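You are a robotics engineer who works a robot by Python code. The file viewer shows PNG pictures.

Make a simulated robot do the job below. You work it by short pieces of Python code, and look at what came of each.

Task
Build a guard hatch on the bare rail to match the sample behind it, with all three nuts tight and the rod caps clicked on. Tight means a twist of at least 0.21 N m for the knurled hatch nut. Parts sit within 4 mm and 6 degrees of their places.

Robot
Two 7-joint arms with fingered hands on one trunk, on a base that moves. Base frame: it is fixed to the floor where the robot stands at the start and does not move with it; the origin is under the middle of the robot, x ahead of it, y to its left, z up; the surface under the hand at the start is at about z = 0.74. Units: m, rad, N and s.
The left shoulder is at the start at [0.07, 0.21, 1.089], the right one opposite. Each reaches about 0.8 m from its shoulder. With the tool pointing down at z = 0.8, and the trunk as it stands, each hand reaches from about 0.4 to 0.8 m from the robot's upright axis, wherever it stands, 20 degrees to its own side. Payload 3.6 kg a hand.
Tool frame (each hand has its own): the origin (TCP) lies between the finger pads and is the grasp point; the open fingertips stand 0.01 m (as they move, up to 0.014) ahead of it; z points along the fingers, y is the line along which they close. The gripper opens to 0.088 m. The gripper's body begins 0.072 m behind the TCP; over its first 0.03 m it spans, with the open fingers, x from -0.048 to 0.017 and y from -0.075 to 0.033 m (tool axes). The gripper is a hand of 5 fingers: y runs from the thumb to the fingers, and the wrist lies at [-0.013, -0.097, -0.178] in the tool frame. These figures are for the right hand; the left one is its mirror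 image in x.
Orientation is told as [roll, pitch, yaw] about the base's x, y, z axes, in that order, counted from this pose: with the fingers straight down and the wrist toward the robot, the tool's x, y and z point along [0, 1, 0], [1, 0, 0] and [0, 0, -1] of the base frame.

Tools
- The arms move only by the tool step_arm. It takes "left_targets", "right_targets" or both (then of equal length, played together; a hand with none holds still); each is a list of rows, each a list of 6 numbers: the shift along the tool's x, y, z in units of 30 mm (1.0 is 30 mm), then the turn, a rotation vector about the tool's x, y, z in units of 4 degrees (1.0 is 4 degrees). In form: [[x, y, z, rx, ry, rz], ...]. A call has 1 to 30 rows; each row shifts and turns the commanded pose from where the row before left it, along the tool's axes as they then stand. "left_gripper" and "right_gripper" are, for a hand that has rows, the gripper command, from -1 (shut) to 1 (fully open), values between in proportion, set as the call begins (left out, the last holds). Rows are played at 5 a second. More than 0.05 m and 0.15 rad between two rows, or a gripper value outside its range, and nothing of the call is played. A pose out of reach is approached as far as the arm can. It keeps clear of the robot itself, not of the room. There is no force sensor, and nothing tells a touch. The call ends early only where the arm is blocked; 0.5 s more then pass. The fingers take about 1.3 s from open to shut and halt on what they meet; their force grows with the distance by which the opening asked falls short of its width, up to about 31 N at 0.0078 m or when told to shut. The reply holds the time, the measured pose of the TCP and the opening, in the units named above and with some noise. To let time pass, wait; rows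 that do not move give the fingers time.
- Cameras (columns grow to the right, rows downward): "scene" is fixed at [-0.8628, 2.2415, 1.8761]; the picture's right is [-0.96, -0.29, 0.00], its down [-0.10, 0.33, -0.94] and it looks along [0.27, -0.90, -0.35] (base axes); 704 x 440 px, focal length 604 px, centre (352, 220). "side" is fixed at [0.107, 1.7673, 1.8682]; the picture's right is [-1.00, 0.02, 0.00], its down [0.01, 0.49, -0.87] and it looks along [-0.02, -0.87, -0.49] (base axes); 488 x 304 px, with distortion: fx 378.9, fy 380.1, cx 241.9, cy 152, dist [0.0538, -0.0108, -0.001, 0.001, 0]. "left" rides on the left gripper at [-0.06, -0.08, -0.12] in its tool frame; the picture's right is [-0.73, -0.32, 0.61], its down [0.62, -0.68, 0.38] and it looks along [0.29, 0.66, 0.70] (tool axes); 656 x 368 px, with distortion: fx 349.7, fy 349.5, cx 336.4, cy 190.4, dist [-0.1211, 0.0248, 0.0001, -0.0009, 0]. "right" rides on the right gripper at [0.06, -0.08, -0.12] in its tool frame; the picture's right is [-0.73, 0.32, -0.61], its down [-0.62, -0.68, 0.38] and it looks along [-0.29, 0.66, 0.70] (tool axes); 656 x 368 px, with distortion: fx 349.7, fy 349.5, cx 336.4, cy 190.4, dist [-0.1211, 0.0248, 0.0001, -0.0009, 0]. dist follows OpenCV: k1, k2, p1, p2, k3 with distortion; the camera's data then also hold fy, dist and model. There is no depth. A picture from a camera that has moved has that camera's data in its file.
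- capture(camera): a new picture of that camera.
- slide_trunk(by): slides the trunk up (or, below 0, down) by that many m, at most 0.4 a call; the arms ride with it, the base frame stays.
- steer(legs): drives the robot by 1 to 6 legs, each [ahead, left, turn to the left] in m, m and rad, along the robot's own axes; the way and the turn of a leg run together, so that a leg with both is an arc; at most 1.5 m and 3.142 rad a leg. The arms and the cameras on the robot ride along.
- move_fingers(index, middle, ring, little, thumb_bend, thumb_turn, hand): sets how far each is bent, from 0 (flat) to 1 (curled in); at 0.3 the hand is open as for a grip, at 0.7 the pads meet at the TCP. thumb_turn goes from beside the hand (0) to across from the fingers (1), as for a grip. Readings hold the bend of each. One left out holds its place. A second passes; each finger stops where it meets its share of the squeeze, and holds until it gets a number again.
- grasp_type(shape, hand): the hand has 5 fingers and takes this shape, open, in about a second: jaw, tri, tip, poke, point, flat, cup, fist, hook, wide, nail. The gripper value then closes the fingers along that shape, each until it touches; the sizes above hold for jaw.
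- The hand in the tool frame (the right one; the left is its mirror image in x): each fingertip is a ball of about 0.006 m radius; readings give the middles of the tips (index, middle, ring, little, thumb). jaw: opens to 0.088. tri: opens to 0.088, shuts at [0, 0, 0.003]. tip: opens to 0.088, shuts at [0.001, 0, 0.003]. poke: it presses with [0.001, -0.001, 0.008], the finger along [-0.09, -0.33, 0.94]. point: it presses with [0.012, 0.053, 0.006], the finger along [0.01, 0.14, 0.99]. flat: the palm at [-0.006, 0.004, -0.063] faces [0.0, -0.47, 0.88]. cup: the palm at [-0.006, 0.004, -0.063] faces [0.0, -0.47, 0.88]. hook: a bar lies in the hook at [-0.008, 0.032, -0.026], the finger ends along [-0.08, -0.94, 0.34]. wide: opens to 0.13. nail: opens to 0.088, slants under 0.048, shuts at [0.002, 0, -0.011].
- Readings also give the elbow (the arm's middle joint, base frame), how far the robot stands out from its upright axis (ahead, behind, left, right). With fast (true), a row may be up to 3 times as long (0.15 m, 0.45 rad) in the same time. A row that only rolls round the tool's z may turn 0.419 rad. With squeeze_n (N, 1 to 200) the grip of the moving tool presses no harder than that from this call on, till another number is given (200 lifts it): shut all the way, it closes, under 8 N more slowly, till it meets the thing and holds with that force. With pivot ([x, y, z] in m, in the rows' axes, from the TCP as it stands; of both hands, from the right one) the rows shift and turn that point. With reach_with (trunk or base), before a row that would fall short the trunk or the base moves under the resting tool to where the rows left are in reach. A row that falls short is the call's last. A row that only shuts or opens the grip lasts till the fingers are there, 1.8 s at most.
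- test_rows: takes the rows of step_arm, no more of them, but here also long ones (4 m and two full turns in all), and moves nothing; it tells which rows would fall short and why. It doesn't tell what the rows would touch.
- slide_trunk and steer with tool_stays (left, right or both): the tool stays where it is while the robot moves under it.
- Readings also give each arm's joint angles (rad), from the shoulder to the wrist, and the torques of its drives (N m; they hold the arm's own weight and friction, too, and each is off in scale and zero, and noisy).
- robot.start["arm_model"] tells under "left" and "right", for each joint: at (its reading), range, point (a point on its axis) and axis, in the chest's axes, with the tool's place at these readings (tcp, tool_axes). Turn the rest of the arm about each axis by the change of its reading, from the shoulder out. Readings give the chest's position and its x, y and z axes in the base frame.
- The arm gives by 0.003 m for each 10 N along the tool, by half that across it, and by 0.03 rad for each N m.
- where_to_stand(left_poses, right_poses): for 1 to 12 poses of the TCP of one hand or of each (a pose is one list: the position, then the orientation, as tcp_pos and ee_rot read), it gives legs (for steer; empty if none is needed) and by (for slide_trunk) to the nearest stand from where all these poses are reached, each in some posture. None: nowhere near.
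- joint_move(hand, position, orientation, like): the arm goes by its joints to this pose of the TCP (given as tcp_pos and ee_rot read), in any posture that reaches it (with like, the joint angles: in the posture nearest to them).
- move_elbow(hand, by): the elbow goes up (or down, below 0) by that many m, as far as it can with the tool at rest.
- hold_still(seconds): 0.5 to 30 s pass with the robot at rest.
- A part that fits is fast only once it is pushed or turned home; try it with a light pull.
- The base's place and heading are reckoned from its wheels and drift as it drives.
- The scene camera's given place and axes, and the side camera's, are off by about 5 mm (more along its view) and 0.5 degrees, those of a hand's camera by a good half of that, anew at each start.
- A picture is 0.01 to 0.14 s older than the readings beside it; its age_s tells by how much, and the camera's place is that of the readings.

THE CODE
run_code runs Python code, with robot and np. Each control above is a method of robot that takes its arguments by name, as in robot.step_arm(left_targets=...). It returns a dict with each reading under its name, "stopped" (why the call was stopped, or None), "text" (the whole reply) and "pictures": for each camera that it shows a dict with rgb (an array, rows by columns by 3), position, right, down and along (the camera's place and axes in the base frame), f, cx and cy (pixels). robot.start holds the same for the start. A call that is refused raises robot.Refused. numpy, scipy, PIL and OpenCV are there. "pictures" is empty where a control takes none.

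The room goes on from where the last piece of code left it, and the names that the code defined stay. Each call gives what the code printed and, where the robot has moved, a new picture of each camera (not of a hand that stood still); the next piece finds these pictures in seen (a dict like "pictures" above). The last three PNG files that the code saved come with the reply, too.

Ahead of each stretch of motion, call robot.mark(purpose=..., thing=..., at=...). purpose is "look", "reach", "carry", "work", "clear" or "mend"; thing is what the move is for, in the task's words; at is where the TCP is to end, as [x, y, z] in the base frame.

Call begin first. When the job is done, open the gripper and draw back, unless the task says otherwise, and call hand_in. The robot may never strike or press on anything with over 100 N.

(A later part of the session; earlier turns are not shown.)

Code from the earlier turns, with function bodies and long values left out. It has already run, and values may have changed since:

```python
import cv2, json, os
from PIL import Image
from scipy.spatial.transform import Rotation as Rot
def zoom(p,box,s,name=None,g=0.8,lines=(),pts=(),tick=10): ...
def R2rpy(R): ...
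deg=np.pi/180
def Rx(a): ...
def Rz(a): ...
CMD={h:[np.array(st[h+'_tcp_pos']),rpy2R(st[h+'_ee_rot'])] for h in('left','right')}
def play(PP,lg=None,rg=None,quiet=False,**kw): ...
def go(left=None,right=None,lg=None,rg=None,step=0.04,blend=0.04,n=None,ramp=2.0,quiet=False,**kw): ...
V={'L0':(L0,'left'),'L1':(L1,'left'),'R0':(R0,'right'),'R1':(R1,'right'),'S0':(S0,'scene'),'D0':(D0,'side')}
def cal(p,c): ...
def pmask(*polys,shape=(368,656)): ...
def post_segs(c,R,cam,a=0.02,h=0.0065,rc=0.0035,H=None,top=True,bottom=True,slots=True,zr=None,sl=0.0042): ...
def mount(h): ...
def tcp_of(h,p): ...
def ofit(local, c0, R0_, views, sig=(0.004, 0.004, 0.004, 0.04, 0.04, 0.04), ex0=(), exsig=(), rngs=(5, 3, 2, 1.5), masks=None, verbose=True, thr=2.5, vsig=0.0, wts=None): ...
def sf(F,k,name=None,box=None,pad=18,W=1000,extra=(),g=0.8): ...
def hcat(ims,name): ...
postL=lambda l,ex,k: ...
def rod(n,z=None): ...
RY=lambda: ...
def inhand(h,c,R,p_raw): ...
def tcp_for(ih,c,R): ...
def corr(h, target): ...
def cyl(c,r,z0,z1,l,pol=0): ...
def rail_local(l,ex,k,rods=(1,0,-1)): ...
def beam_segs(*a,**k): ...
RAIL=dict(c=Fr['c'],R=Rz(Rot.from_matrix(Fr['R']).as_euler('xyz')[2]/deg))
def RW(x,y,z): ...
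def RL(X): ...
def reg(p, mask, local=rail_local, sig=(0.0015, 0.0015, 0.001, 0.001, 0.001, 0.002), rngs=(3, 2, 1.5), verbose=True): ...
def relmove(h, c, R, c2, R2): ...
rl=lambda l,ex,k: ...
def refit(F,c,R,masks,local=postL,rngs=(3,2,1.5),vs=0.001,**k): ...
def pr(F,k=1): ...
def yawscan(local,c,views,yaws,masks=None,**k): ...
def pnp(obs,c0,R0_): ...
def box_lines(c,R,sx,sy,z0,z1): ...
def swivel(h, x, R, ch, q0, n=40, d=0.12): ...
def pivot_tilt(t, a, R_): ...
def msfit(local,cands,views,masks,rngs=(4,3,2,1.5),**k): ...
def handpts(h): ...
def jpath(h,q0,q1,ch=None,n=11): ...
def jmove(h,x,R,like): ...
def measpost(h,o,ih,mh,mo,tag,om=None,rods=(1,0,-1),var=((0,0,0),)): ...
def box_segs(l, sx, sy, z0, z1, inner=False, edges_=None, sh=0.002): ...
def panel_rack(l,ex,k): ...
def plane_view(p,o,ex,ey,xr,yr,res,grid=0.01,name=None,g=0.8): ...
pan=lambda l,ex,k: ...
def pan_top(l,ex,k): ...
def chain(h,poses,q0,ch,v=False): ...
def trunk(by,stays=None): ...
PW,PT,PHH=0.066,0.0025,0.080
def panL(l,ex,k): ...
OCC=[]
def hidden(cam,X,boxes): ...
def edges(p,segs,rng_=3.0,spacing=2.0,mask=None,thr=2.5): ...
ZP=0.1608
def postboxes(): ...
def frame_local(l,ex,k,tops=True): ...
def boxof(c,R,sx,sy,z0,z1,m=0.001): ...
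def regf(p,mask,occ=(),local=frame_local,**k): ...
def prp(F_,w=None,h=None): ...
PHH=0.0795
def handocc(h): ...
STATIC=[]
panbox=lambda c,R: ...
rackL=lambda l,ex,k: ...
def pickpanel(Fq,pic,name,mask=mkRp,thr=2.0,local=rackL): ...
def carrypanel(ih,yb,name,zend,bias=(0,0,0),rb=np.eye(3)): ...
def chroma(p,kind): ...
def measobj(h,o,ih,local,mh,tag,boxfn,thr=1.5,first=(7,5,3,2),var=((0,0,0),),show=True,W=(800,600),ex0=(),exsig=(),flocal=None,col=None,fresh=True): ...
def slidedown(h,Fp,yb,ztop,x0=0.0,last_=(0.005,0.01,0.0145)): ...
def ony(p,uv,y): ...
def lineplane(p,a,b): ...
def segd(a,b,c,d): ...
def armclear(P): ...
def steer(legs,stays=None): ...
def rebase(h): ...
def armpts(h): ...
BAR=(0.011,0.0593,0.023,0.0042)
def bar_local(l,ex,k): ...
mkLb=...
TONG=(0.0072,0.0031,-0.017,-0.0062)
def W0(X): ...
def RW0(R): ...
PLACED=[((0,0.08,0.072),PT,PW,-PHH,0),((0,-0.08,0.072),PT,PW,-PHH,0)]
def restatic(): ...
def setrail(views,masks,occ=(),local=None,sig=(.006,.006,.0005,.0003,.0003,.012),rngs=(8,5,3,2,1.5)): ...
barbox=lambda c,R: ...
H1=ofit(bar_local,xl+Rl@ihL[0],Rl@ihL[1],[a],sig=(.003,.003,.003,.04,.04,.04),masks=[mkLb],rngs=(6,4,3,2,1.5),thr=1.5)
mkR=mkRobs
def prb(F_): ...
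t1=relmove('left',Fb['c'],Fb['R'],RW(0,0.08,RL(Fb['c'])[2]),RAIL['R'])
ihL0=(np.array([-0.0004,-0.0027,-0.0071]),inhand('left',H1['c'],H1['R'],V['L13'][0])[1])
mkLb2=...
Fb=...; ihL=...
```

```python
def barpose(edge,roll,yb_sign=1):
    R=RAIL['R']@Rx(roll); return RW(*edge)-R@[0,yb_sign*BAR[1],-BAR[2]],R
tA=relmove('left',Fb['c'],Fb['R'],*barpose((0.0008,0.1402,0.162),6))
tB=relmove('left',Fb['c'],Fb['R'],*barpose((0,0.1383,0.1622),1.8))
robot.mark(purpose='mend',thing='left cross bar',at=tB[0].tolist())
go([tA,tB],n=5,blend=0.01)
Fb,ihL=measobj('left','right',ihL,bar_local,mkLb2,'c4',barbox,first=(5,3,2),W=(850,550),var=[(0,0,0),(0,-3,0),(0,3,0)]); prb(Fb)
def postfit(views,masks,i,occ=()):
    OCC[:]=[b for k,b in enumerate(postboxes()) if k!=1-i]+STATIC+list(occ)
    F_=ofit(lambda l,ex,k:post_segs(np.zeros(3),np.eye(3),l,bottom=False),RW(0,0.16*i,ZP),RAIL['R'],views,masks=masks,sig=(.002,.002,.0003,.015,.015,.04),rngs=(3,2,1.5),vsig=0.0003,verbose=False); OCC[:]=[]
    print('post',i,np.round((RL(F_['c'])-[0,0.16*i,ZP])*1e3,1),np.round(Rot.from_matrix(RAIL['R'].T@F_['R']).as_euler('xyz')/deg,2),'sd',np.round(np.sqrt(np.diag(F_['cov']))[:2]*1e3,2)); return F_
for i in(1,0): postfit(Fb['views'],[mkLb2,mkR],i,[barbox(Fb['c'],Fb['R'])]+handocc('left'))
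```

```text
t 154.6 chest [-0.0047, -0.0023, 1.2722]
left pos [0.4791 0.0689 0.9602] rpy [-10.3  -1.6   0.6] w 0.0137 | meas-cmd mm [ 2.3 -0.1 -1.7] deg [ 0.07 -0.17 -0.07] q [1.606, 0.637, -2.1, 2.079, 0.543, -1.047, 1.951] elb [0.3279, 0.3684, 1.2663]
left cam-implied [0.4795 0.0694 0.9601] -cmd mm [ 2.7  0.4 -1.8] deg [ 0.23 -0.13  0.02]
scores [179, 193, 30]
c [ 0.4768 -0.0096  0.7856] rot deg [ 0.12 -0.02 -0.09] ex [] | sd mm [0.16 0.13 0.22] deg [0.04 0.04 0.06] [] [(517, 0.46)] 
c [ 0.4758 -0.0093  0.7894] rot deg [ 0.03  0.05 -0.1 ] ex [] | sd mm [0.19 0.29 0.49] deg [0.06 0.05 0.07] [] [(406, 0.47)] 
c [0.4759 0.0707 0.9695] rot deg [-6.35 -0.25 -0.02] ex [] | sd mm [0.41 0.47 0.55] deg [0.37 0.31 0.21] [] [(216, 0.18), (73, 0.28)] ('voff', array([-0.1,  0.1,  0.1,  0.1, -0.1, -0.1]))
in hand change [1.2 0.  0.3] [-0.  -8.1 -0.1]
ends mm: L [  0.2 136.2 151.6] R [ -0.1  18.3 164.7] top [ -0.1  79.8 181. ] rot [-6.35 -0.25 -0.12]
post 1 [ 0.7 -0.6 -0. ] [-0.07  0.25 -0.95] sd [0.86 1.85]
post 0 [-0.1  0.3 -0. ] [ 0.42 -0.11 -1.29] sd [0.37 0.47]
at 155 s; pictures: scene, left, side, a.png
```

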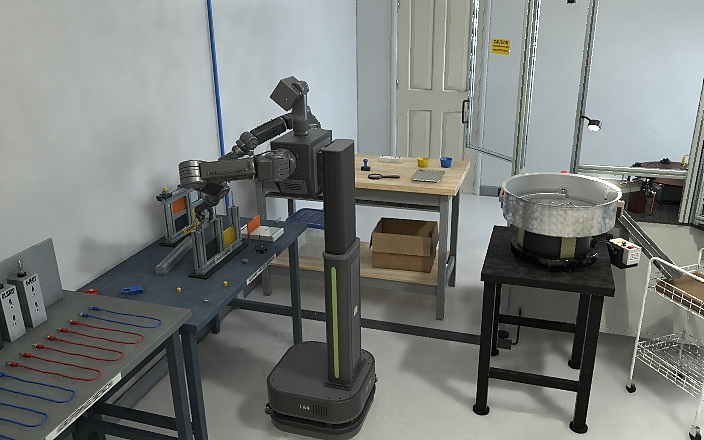

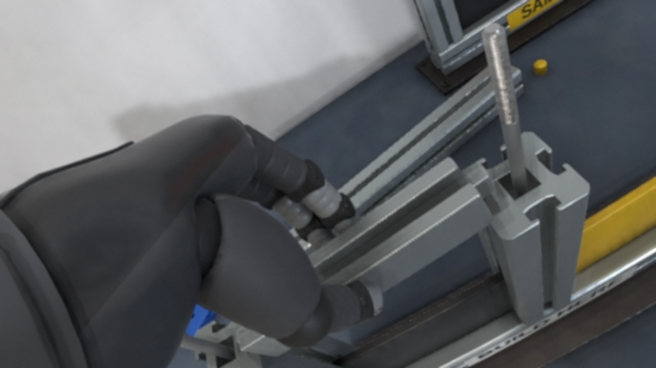

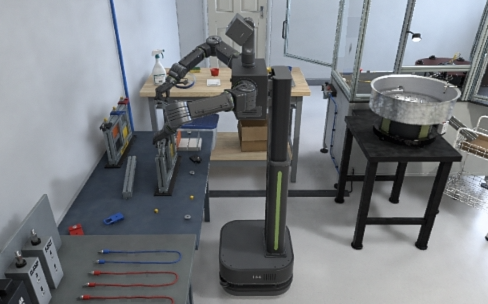

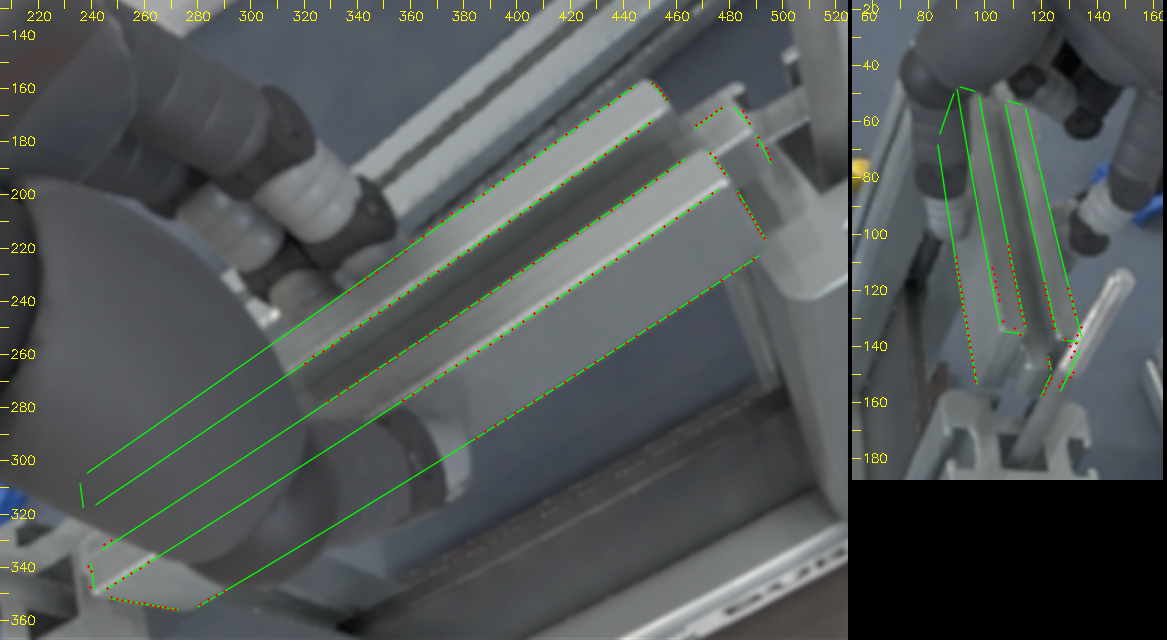

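```python
import inspect
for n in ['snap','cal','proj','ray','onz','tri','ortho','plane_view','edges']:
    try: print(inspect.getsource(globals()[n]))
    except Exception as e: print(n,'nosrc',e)
print(BAR,TONG,PLACED,ZP,PW,PHH)
Fb,ihL=measobj('left','right',ihL,bar_local,mkLb2,'c5',barbox); prb(Fb)
Image.fromarray(cv2.resize(V['c5l'][0]['rgb'],None,fx=1.8,fy=1.8,interpolation=cv2.INTER_CUBIC)).save('b.png')
Image.fromarray(cv2.resize(V['c5r'][0]['rgb'],None,fx=1.8,fy=1.8,interpolation=cv2.INTER_CUBIC)).save('c.png')
```

```text
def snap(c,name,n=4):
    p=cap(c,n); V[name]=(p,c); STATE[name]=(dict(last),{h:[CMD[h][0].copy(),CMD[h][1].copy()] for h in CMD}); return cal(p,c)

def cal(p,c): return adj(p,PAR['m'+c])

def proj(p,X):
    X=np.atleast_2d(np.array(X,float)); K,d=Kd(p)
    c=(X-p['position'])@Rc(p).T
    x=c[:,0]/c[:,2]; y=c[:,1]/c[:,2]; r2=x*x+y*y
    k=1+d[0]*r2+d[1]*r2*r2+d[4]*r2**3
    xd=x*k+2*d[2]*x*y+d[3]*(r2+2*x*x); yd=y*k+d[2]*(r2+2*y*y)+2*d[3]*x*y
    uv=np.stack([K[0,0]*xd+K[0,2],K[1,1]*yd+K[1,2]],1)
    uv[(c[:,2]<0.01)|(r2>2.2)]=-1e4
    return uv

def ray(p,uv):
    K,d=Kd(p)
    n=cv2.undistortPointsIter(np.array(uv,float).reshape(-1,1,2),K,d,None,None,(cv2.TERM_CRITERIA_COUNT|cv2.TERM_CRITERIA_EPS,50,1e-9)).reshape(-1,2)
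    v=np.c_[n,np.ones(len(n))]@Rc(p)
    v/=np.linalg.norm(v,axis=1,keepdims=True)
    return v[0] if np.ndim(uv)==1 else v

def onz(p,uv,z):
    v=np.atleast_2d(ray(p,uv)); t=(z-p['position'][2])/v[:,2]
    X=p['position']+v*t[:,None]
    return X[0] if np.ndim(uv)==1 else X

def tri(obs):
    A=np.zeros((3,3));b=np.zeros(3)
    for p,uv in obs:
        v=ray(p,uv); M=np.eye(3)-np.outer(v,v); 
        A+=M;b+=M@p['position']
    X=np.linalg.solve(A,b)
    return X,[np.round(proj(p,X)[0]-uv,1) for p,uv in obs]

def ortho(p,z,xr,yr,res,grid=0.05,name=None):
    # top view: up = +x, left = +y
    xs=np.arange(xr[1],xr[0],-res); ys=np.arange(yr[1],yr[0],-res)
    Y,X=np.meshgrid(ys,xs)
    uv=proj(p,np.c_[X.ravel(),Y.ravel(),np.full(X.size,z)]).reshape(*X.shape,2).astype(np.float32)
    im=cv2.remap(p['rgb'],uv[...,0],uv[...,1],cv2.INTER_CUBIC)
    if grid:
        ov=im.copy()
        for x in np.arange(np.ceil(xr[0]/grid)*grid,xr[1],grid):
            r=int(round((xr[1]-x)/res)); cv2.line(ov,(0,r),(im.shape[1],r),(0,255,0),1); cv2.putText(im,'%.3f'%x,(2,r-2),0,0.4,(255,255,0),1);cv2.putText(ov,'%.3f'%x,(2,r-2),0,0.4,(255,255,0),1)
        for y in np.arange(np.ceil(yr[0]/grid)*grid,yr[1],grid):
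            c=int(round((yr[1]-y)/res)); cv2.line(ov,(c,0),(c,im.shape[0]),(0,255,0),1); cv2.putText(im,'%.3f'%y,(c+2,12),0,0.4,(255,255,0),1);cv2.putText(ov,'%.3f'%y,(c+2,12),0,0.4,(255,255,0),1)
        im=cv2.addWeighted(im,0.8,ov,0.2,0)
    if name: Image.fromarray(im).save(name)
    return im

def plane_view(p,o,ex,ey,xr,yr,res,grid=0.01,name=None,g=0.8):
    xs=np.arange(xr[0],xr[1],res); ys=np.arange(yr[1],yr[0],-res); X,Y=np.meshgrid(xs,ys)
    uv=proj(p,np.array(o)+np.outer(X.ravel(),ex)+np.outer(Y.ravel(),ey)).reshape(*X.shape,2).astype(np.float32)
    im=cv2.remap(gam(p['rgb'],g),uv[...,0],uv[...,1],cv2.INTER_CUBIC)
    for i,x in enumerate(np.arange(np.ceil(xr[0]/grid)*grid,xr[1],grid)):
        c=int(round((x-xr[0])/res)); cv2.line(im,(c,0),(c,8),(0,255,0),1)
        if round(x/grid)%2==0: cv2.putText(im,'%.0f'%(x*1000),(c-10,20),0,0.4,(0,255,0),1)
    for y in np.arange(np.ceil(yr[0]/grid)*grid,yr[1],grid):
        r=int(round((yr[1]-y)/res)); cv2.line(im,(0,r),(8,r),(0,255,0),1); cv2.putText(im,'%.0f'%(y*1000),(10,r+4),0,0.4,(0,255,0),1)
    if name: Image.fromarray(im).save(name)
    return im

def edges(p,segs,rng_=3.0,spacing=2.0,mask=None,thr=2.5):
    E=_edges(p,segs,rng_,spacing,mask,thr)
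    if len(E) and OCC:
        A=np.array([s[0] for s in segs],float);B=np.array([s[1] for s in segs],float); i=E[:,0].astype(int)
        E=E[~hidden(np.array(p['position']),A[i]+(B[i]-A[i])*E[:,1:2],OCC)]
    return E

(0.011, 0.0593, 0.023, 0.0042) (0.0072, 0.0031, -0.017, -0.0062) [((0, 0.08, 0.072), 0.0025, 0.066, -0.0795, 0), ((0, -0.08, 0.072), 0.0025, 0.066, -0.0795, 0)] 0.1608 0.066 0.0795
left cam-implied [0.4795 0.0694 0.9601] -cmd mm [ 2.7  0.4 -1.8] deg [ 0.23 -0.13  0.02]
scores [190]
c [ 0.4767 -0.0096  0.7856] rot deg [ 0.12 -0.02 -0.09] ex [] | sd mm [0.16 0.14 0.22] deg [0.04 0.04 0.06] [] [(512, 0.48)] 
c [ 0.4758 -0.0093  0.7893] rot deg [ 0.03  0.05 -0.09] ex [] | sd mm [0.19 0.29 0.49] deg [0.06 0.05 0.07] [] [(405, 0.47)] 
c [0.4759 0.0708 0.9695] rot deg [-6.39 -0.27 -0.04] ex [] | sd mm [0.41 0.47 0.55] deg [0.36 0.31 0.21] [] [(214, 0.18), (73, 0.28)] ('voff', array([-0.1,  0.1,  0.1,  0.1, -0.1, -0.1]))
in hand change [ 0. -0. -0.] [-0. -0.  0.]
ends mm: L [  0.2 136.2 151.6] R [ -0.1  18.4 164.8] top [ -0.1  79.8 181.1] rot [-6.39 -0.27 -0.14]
at 155 s; pictures: a.png, b.png, c.png
```

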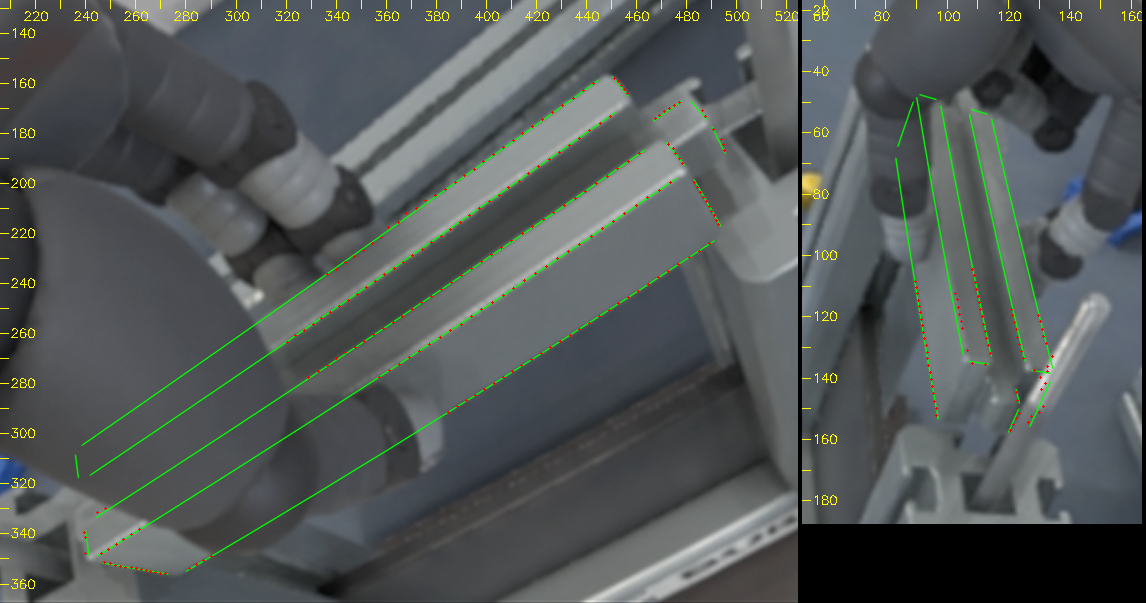

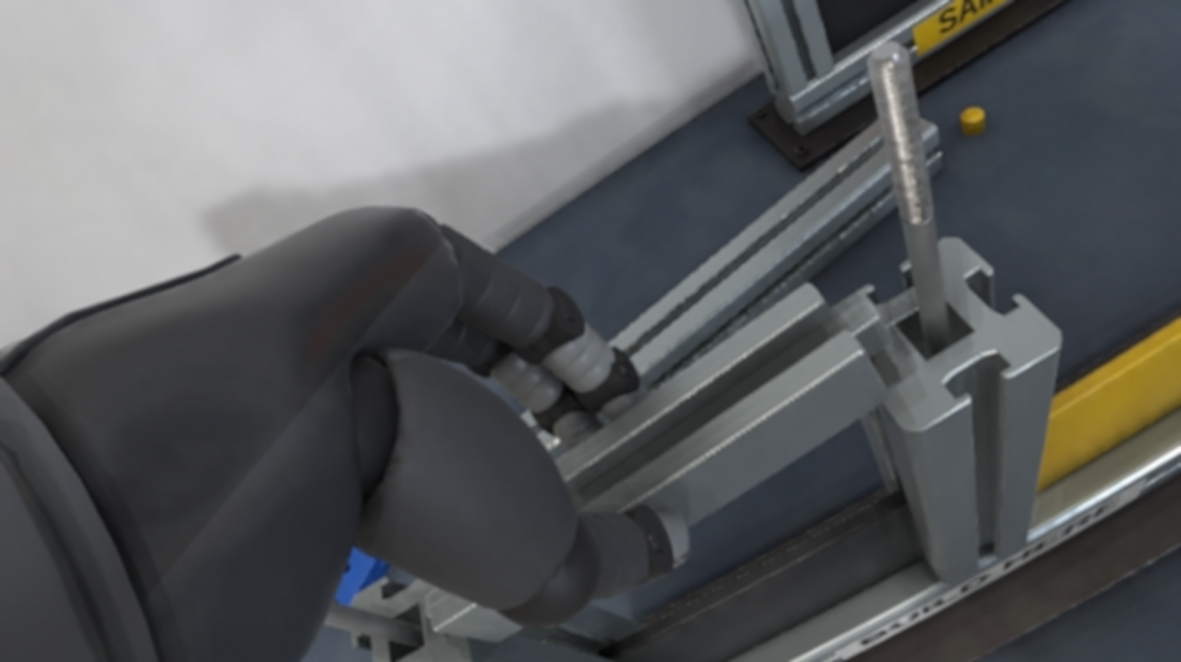

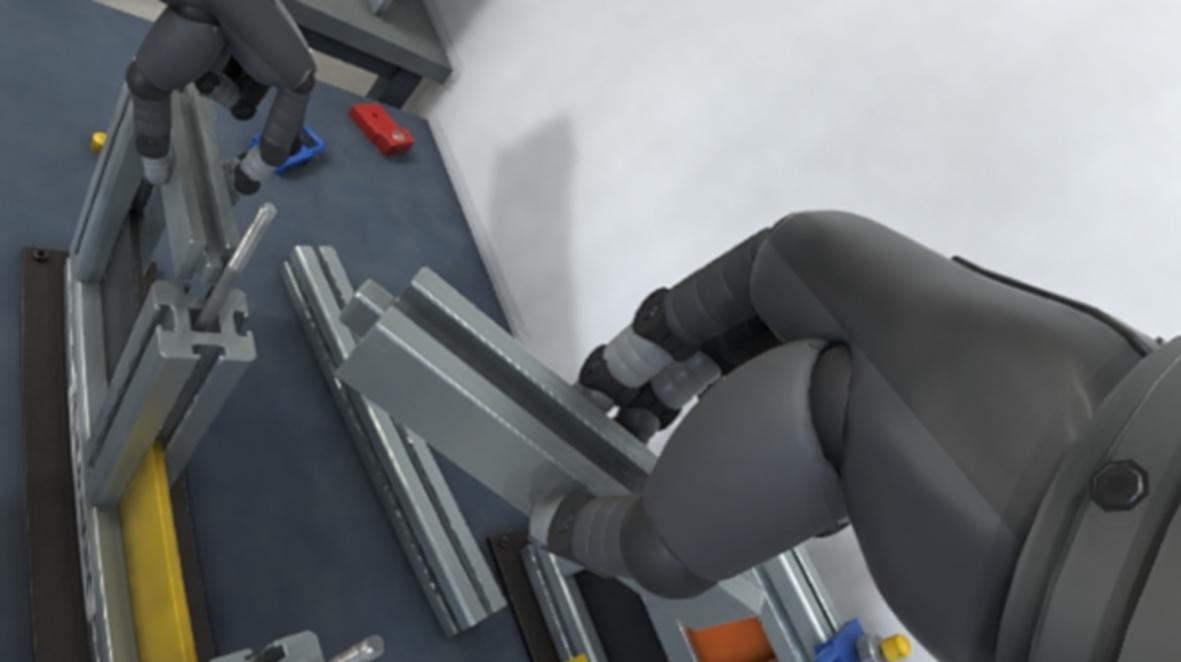

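```python
ws=[]
for edge,roll in [((0,0.0205,0.1645),-4.6),((0,0.0212,0.1630),-3.0),((0,0.0212,0.1600),-1.8),((0,0.0210,0.1565),-0.6),((0,0.0207,0.1520),0.3),((0,0.0207,0.148),0.3)]:
    c,R=barpose(edge,roll,-1); ws.append(relmove('left',Fb['c'],Fb['R'],c,R))
    print(np.round(RL(c+R@[0,BAR[1],-BAR[2]])*1e3,1),np.round(RL(c)*1e3,1))
robot.mark(purpose='carry',thing='left cross bar',at=RW(0,0.08,0.08).tolist())
play({'left':ws[:2]+ws[1:]})
Fb,ihL=measobj('left','right',ihL,bar_local,mkLb2,'c6',barbox,var=((0,0,0),(0,4,0),(0,-4,0))); prb(Fb)
```

```text
[  0.  138.7 155. ] [  0.   81.5 182.7]
[  0.  139.6 156.8] [  0.   81.6 182.9]
[ -0.  139.7 156.3] [ -0.   81.2 181.1]
[  0.  139.6 155.3] [  0.   80.5 178.9]
[ -0.  139.3 152.6] [  0.   79.9 175.3]
[ -0.  139.3 148.6] [  0.   79.9 171.3]
t 156.4 chest [-0.0039, -0.0021, 1.2734]
left pos [0.4787 0.0701 0.9522] rpy [-3.5 -1.4  0.3] w 0.0136 | meas-cmd mm [1.8 0.1 0.2] deg [ 0.14 -0.13 -0.29] q [1.613, 0.553, -2.129, 2.044, 0.585, -1.134, 1.923] elb [0.3398, 0.3519, 1.2694]
left cam-implied [0.4785 0.0708 0.9522] -cmd mm [1.6 0.8 0.2] deg [ 0.02 -0.08 -0.17]
scores [188, 185, 186]
c [ 0.4757 -0.0089  0.7872] rot deg [ 0.06  0.08 -0.08] ex [] | sd mm [0.15 0.11 0.19] deg [0.04 0.04 0.06] [] [(538, 0.37)] 
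c [ 0.4754 -0.0093  0.7895] rot deg [ 0.02  0.   -0.13] ex [] | sd mm [0.19 0.3  0.51] deg [0.06 0.05 0.08] [] [(384, 0.43)] 
c [0.4757 0.0696 0.9606] rot deg [ 4.33  0.03 -0.11] ex [] | sd mm [0.4  0.47 0.54] deg [0.41 0.3  0.23] [] [(209, 0.18), (87, 0.17)] ('voff', array([-0.2, -0. , -0. ,  0.2,  0. ,  0. ]))
in hand change [-0.9 -0.1 -0.3] [0.  4.2 0.1]
ends mm: L [ -0.1 139.6 153.7] R [ -0.5  21.3 144.7] top [ -0.3  78.7 172.1] rot [ 4.33  0.03 -0.2 ]
at 156 s; pictures: scene, left, side, a.png
```

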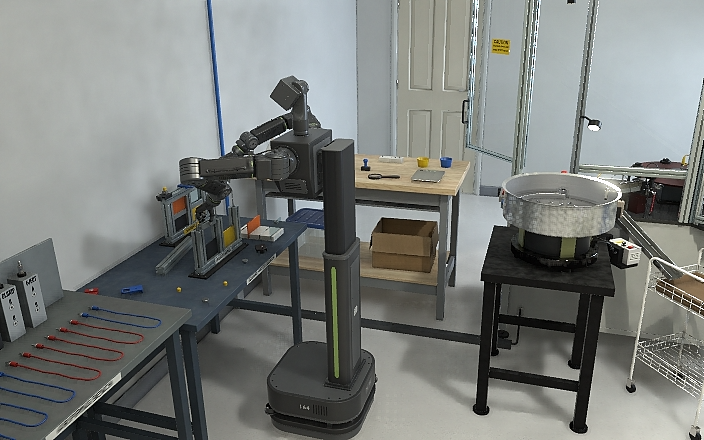

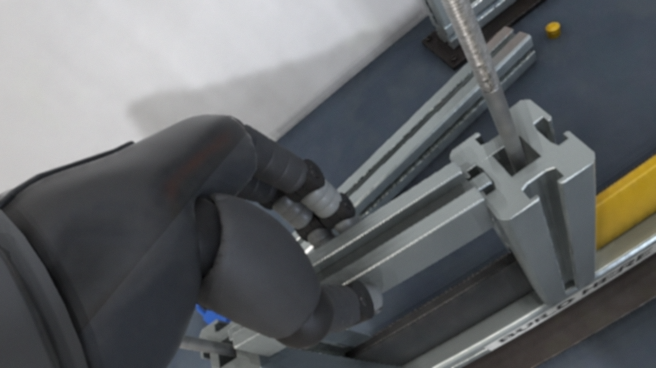

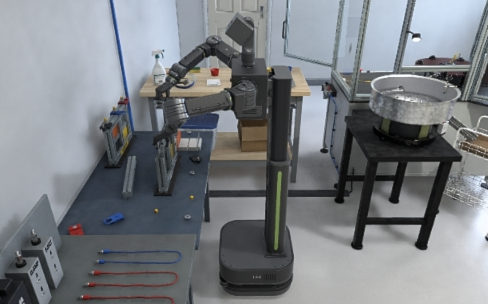

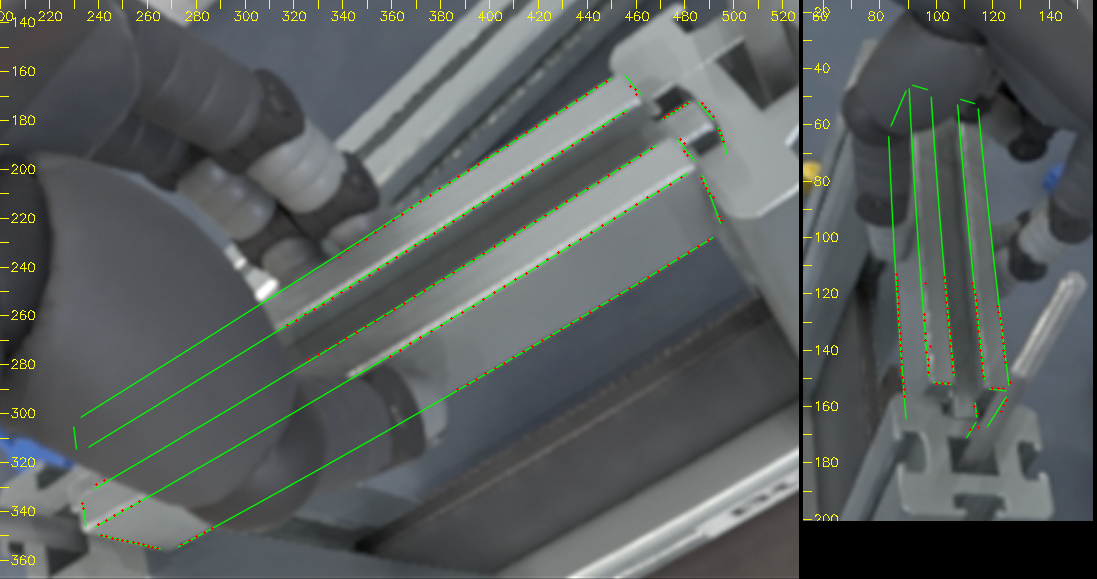

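```python
q=Fb['views'][0]
ims=[]
for tag in ['c1','c2','c3','c5','c6']:
    p=cal(*V[tag+'l'])
    ims.append(zoom(p,(175,290,300,368),4.5,g=0.7))
hcat(ims[:3],'a.png'); hcat(ims[3:],'b.png')
for tag in ['c1','c2','c3','c5','c6']:
    print(tag,np.round(RL(tcp_of('left',V[tag+'l'][0])[0])*1e3,1),np.round(R2rpy(tcp_of('left',V[tag+'l'][0])[1])/deg,1))
```

```text
c1 [  4.7  79.  183.7] [ 0.2 -1.6  0.7]
c2 [  4.1  80.1 178.1] [-0.3 -1.2  0.1]
c3 [  3.6  79.1 162.5] [-0.6 -1.3 -0.3]
c5 [  3.5  78.4 171.7] [-10.1  -1.6   0.6]
c6 [  2.4  79.9 163.8] [-3.6 -1.3  0.5]
at 156 s; pictures: a.png, b.png
```

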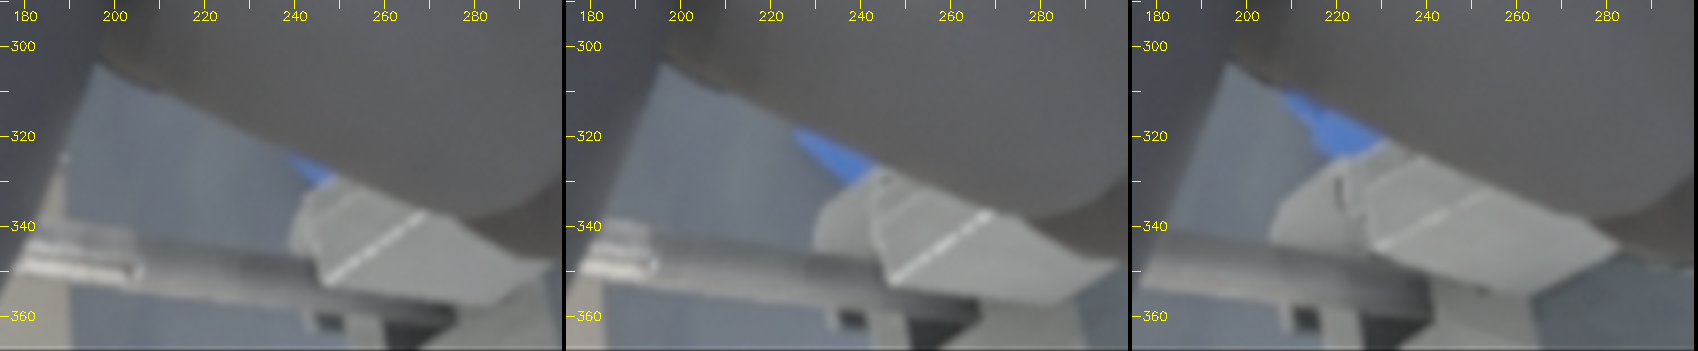

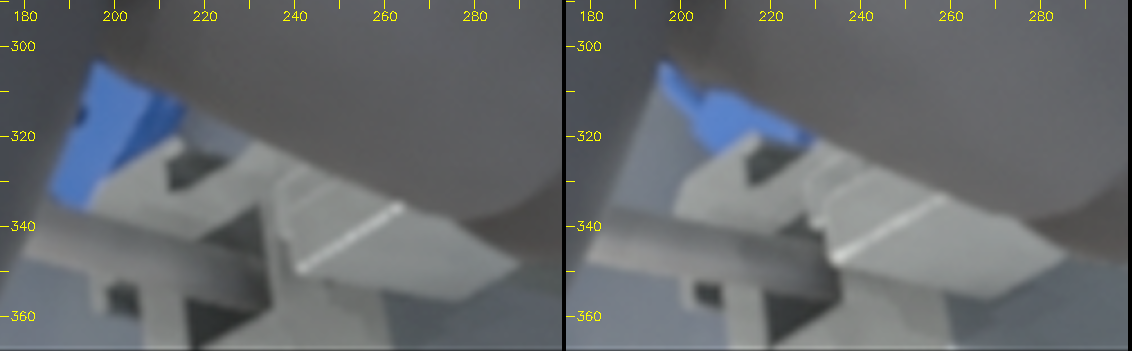

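```python
def posttop(c,R):
    L=[]
    for k in range(4):
        Q=Rz(90*k)
        L.append([c+R@Q@np.array(v) for v in [(0.02,-0.0165,0),(0.02,-0.0042,0),(0.0125,-0.0042,0),(0.0125,0.0042,0),(0.02,0.0042,0),(0.02,0.0165,0),(0.019,0.019,0),(0.0165,0.02,0)]])
        L.append([c+R@Q@np.array(v) for v in [(0.0065,-0.0065,0),(0.0065,0.0065,0)]])
    return L
def barlines(c,R):
    L=box_lines(c,R,BAR[0],BAR[1],-BAR[2],0)
    for s in(1,-1): L+=box_lines(c+R@[0,s*(BAR[1]+TONG[0]/2),0],R,TONG[1],TONG[0]/2,TONG[2],TONG[3])
    return L
q=Fb['views'][0]
cL=RW(0,0.16,ZP)
a=zoom(q,(185,305,295,368),9,g=0.9,lines=posttop(cL,RAIL['R'])+[(l,(255,0,0)) for l in barlines(Fb['c']+Fb['voff'][0],Fb['R'])])
im=q['rgb'].astype(float); q2=dict(q); q2['rgb']=np.clip((im-70)*2.6,0,255).astype(np.uint8)
b=zoom(q2,(185,305,295,368),9,g=1.0)
Image.fromarray(np.concatenate([a,b],0)).save('a.png')
a=zoom(q,(430,90,610,250),6,g=0.9,lines=posttop(RW(0,0,ZP),RAIL['R'])+[(l,(255,0,0)) for l in barlines(Fb['c']+Fb['voff'][0],Fb['R'])],name='b.png')
```

```text
at 156 s; pictures: a.png, b.png
```

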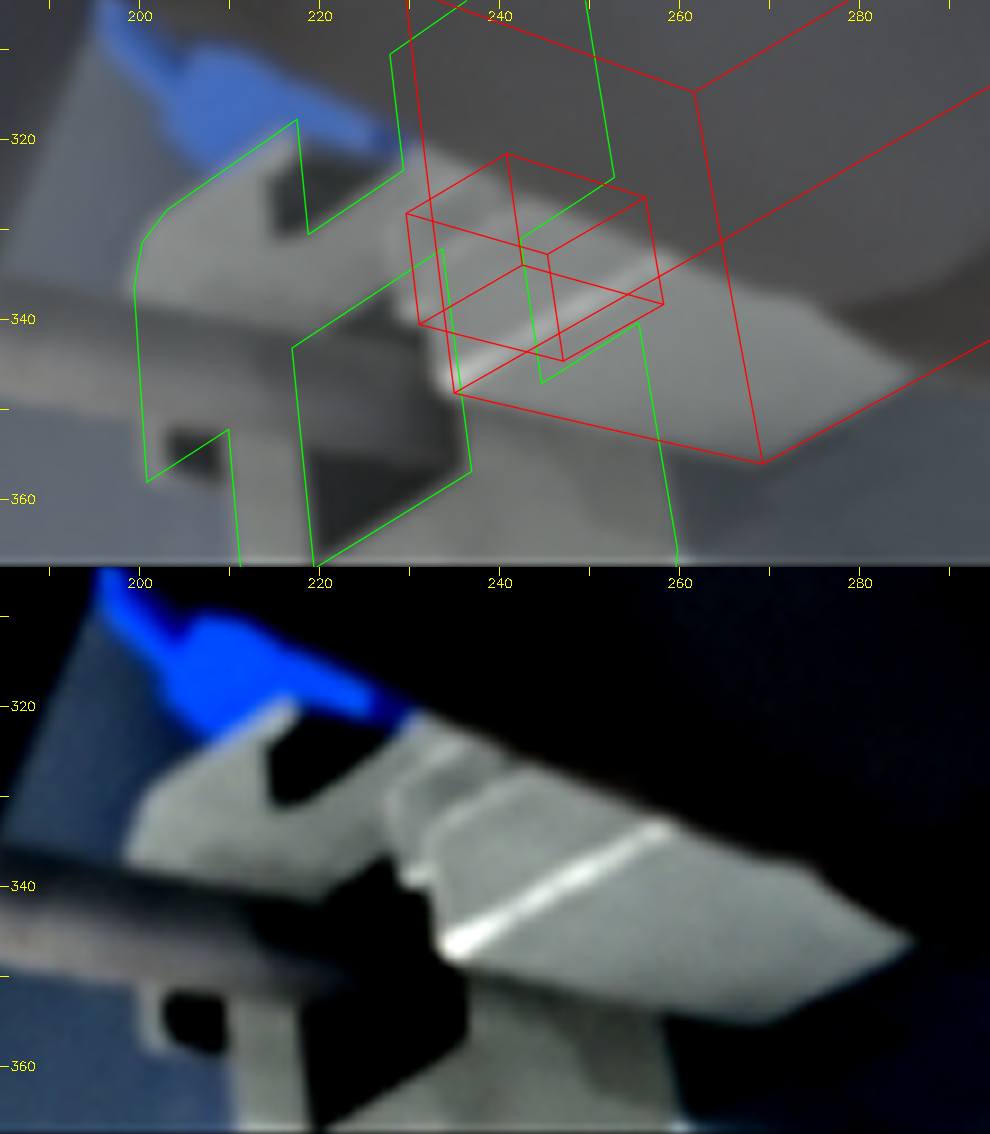

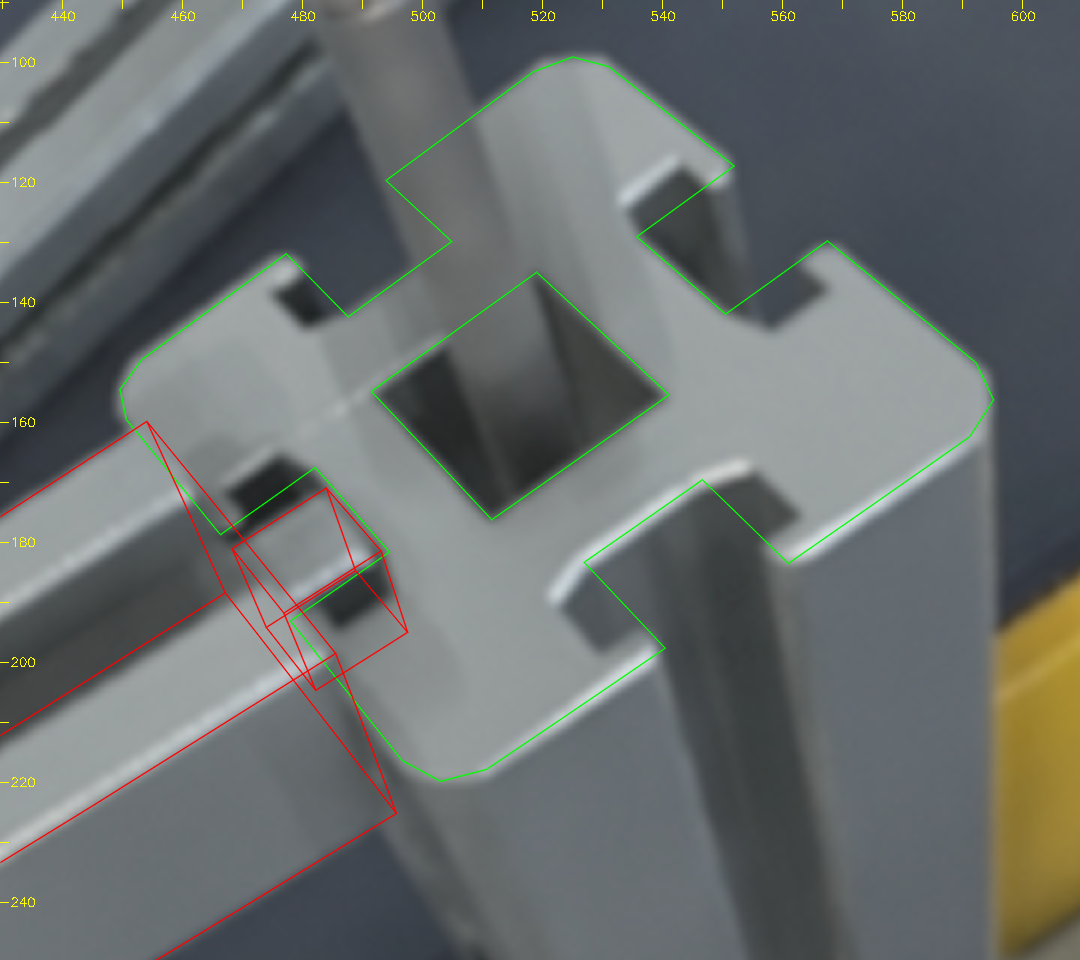

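```python
robot.mark(purpose='mend',thing='left cross bar',at=(CMD['left'][0]+[0,0,0.0045]).tolist())
x,R=CMD['left']
play({'left':[(x+[0,-0.0002,0.0025],R),(x+[-0.0002,-0.0007,0.0045],Rx(-0.7)@R)]})
Fb,ihL=measobj('left','right',ihL,bar_local,mkLb2,'c7',barbox,var=((0,0,0),(0,4,0),(0,-4,0))); prb(Fb)
q=Fb['views'][0]
im=q['rgb'].astype(float); q2=dict(q); q2['rgb']=np.clip((im-70)*2.6,0,255).astype(np.uint8)
a=zoom(q2,(185,305,295,368),8,g=1.0,lines=posttop(cL,RAIL['R'])+[(l,(255,0,0)) for l in barlines(Fb['c']+Fb['voff'][0],Fb['R'])])
b=zoom(q,(430,120,540,230),8,g=0.9,lines=posttop(RW(0,0,ZP),RAIL['R'])+[(l,(255,0,0)) for l in barlines(Fb['c']+Fb['voff'][0],Fb['R'])])
hcat([a,b],'b.png')
```

```text
t 157.3 chest [-0.0038, -0.0019, 1.2734]
left pos [0.4785 0.0682 0.9552] rpy [-4.  -1.5  0.4] w 0.0136 | meas-cmd mm [ 1.8 -1.1 -1.3] deg [ 0.32 -0.31 -0.25] q [1.616, 0.557, -2.121, 2.051, 0.588, -1.136, 1.923] elb [0.3385, 0.3491, 1.272]
left cam-implied [0.4785 0.0678 0.9562] -cmd mm [ 1.8 -1.5 -0.3] deg [ 0.43 -0.25 -0.16]
scores [196, 198, 196]
c [ 0.476  -0.0107  0.7873] rot deg [ 0.06  0.03 -0.22] ex [] | sd mm [0.14 0.13 0.22] deg [0.04 0.04 0.06] [] [(492, 0.44)] 
c [ 0.4754 -0.0091  0.788 ] rot deg [ 0.03  0.   -0.18] ex [] | sd mm [0.2  0.31 0.56] deg [0.06 0.05 0.07] [] [(387, 0.41)] 
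c [0.4755 0.0693 0.9642] rot deg [ 0.45 -0.16 -0.05] ex [] | sd mm [0.4  0.46 0.55] deg [0.36 0.31 0.2 ] [] [(216, 0.17), (75, 0.15)] ('voff', array([-0.2, -0. , -0.1,  0.2,  0. ,  0.1]))
in hand change [0.8 0.1 0.2] [-0.  -3.6  0. ]
ends mm: L [ -0.3 137.9 153.2] R [ -0.6  19.3 152.3] top [ -0.5  78.4 175.7] rot [ 0.45 -0.16 -0.15]
at 157 s; pictures: scene, left, side, a.png, b.png
```

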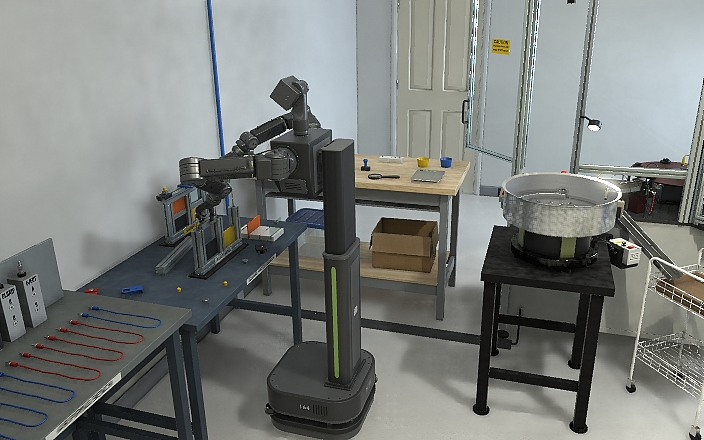

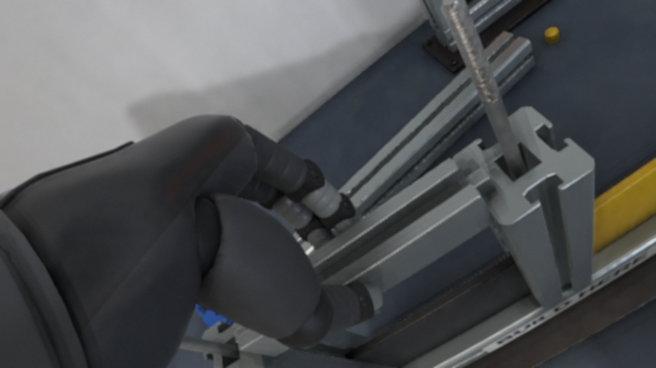

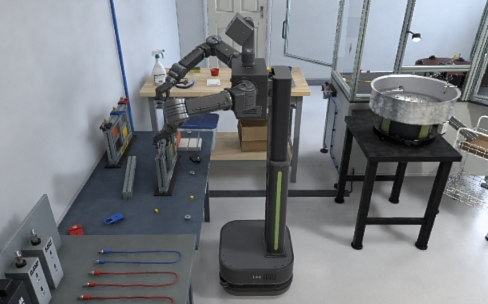

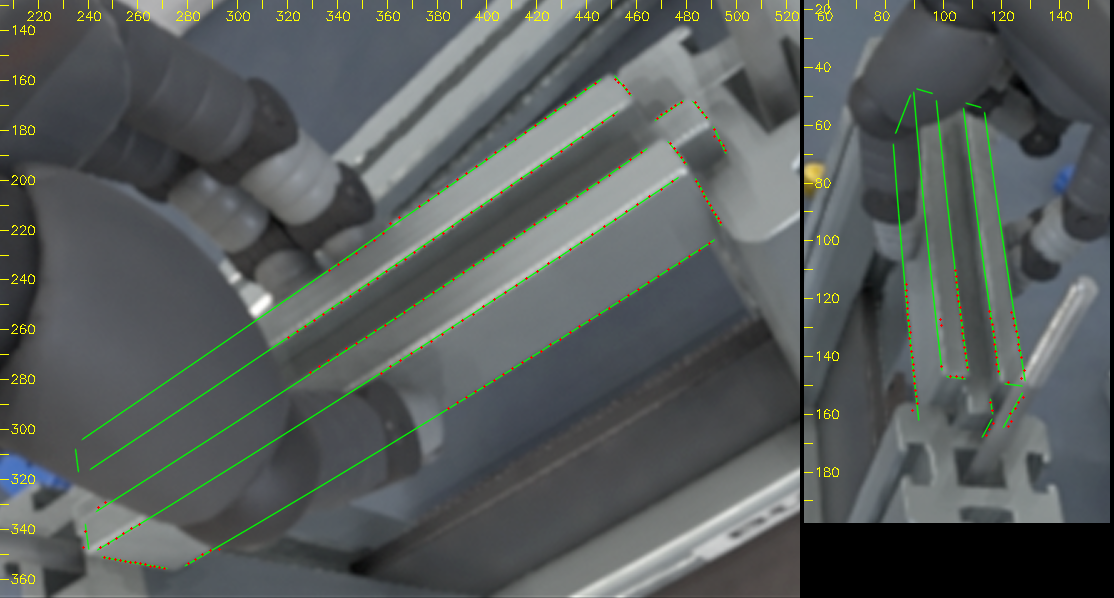

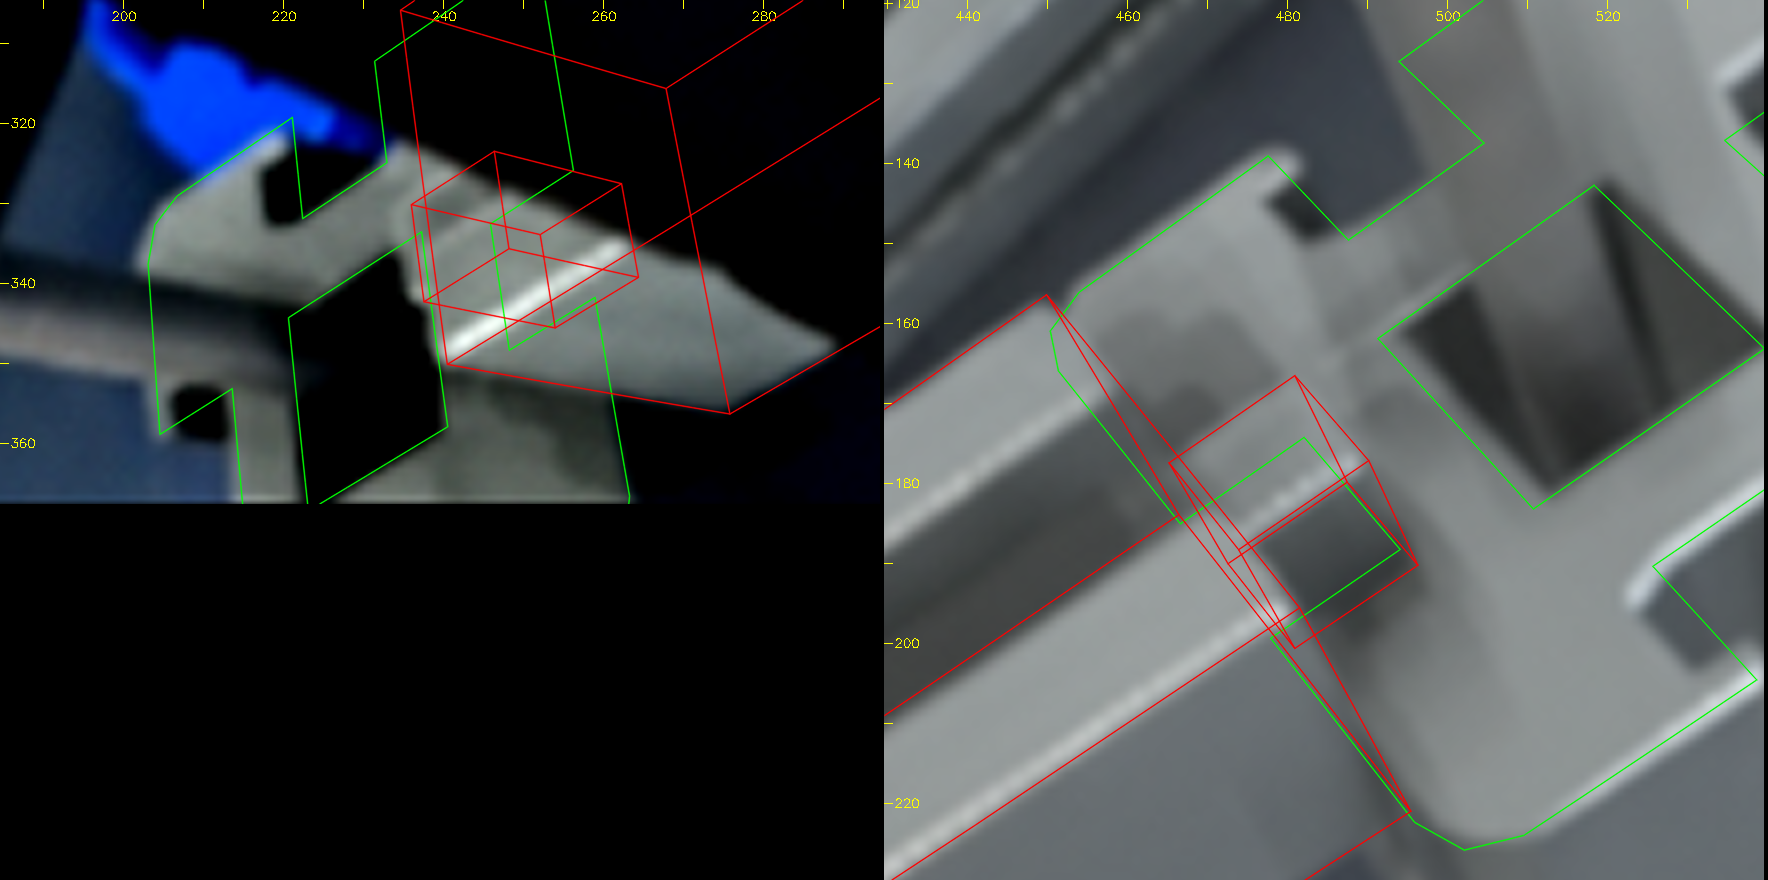

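```python
robot.mark(purpose='carry',thing='left cross bar',at=RW(0,0.08,0.08).tolist())
x,R=CMD['left']; d=np.array([0.0002,0.0008,0]); R=Rx(-0.3)@R
play({'left':[(x+d*0.8+[0,0,-0.002],R),(x+d+[0,0,-0.006],R),(x+d+[0,0,-0.011],R),(x+d+[0,0,-0.016],R)]})
Fb,ihL=measobj('left','right',ihL,bar_local,mkLb2,'c8',barbox,var=((0,0,0),(0,4,0),(0,-4,0),(0,9,0),(0,-9,0))); prb(Fb)
```

```text
t 158.5 chest [-0.0039, -0.002, 1.2734]
left pos [0.4785 0.0708 0.9392] rpy [-4.6 -1.   0.4] w 0.0136 | meas-cmd mm [ 1.6  0.7 -1.3] deg [ 0.05  0.2  -0.26] q [1.576, 0.56, -2.126, 2.023, 0.553, -1.11, 1.929] elb [0.336, 0.348, 1.2603]
left cam-implied [0.4789 0.0706 0.9396] -cmd mm [ 2.   0.6 -0.9] deg [ 0.06  0.14 -0.2 ]
scores [183, 186, 183, 188, 183]
c [ 0.476  -0.009   0.7863] rot deg [ 0.11 -0.02 -0.1 ] ex [] | sd mm [0.14 0.1  0.16] deg [0.04 0.04 0.06] [] [(549, 0.46)] 
c [ 0.4756 -0.0092  0.7896] rot deg [ 0.02  0.   -0.04] ex [] | sd mm [0.19 0.31 0.5 ] deg [0.06 0.05 0.08] [] [(349, 0.35)] 
c [0.4759 0.0702 0.9487] rot deg [-0.38  0.31  0.05] ex [] | sd mm [0.4  0.48 0.58] deg [0.38 0.31 0.22] [] [(199, 0.17), (65, 0.21)] ('voff', array([-0.1,  0. ,  0.1,  0.1, -0. , -0.1]))
in hand change [-0.4 -0.1 -0.3] [ 0.  -0.1 -0.3]
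ends mm: L [ -0.2 138.4 136.9] R [ -0.3  19.8 137.7] top [ -0.1  79.3 160.3] rot [-0.38  0.31 -0.04]
at 158 s; pictures: scene, left, side, a.png
```

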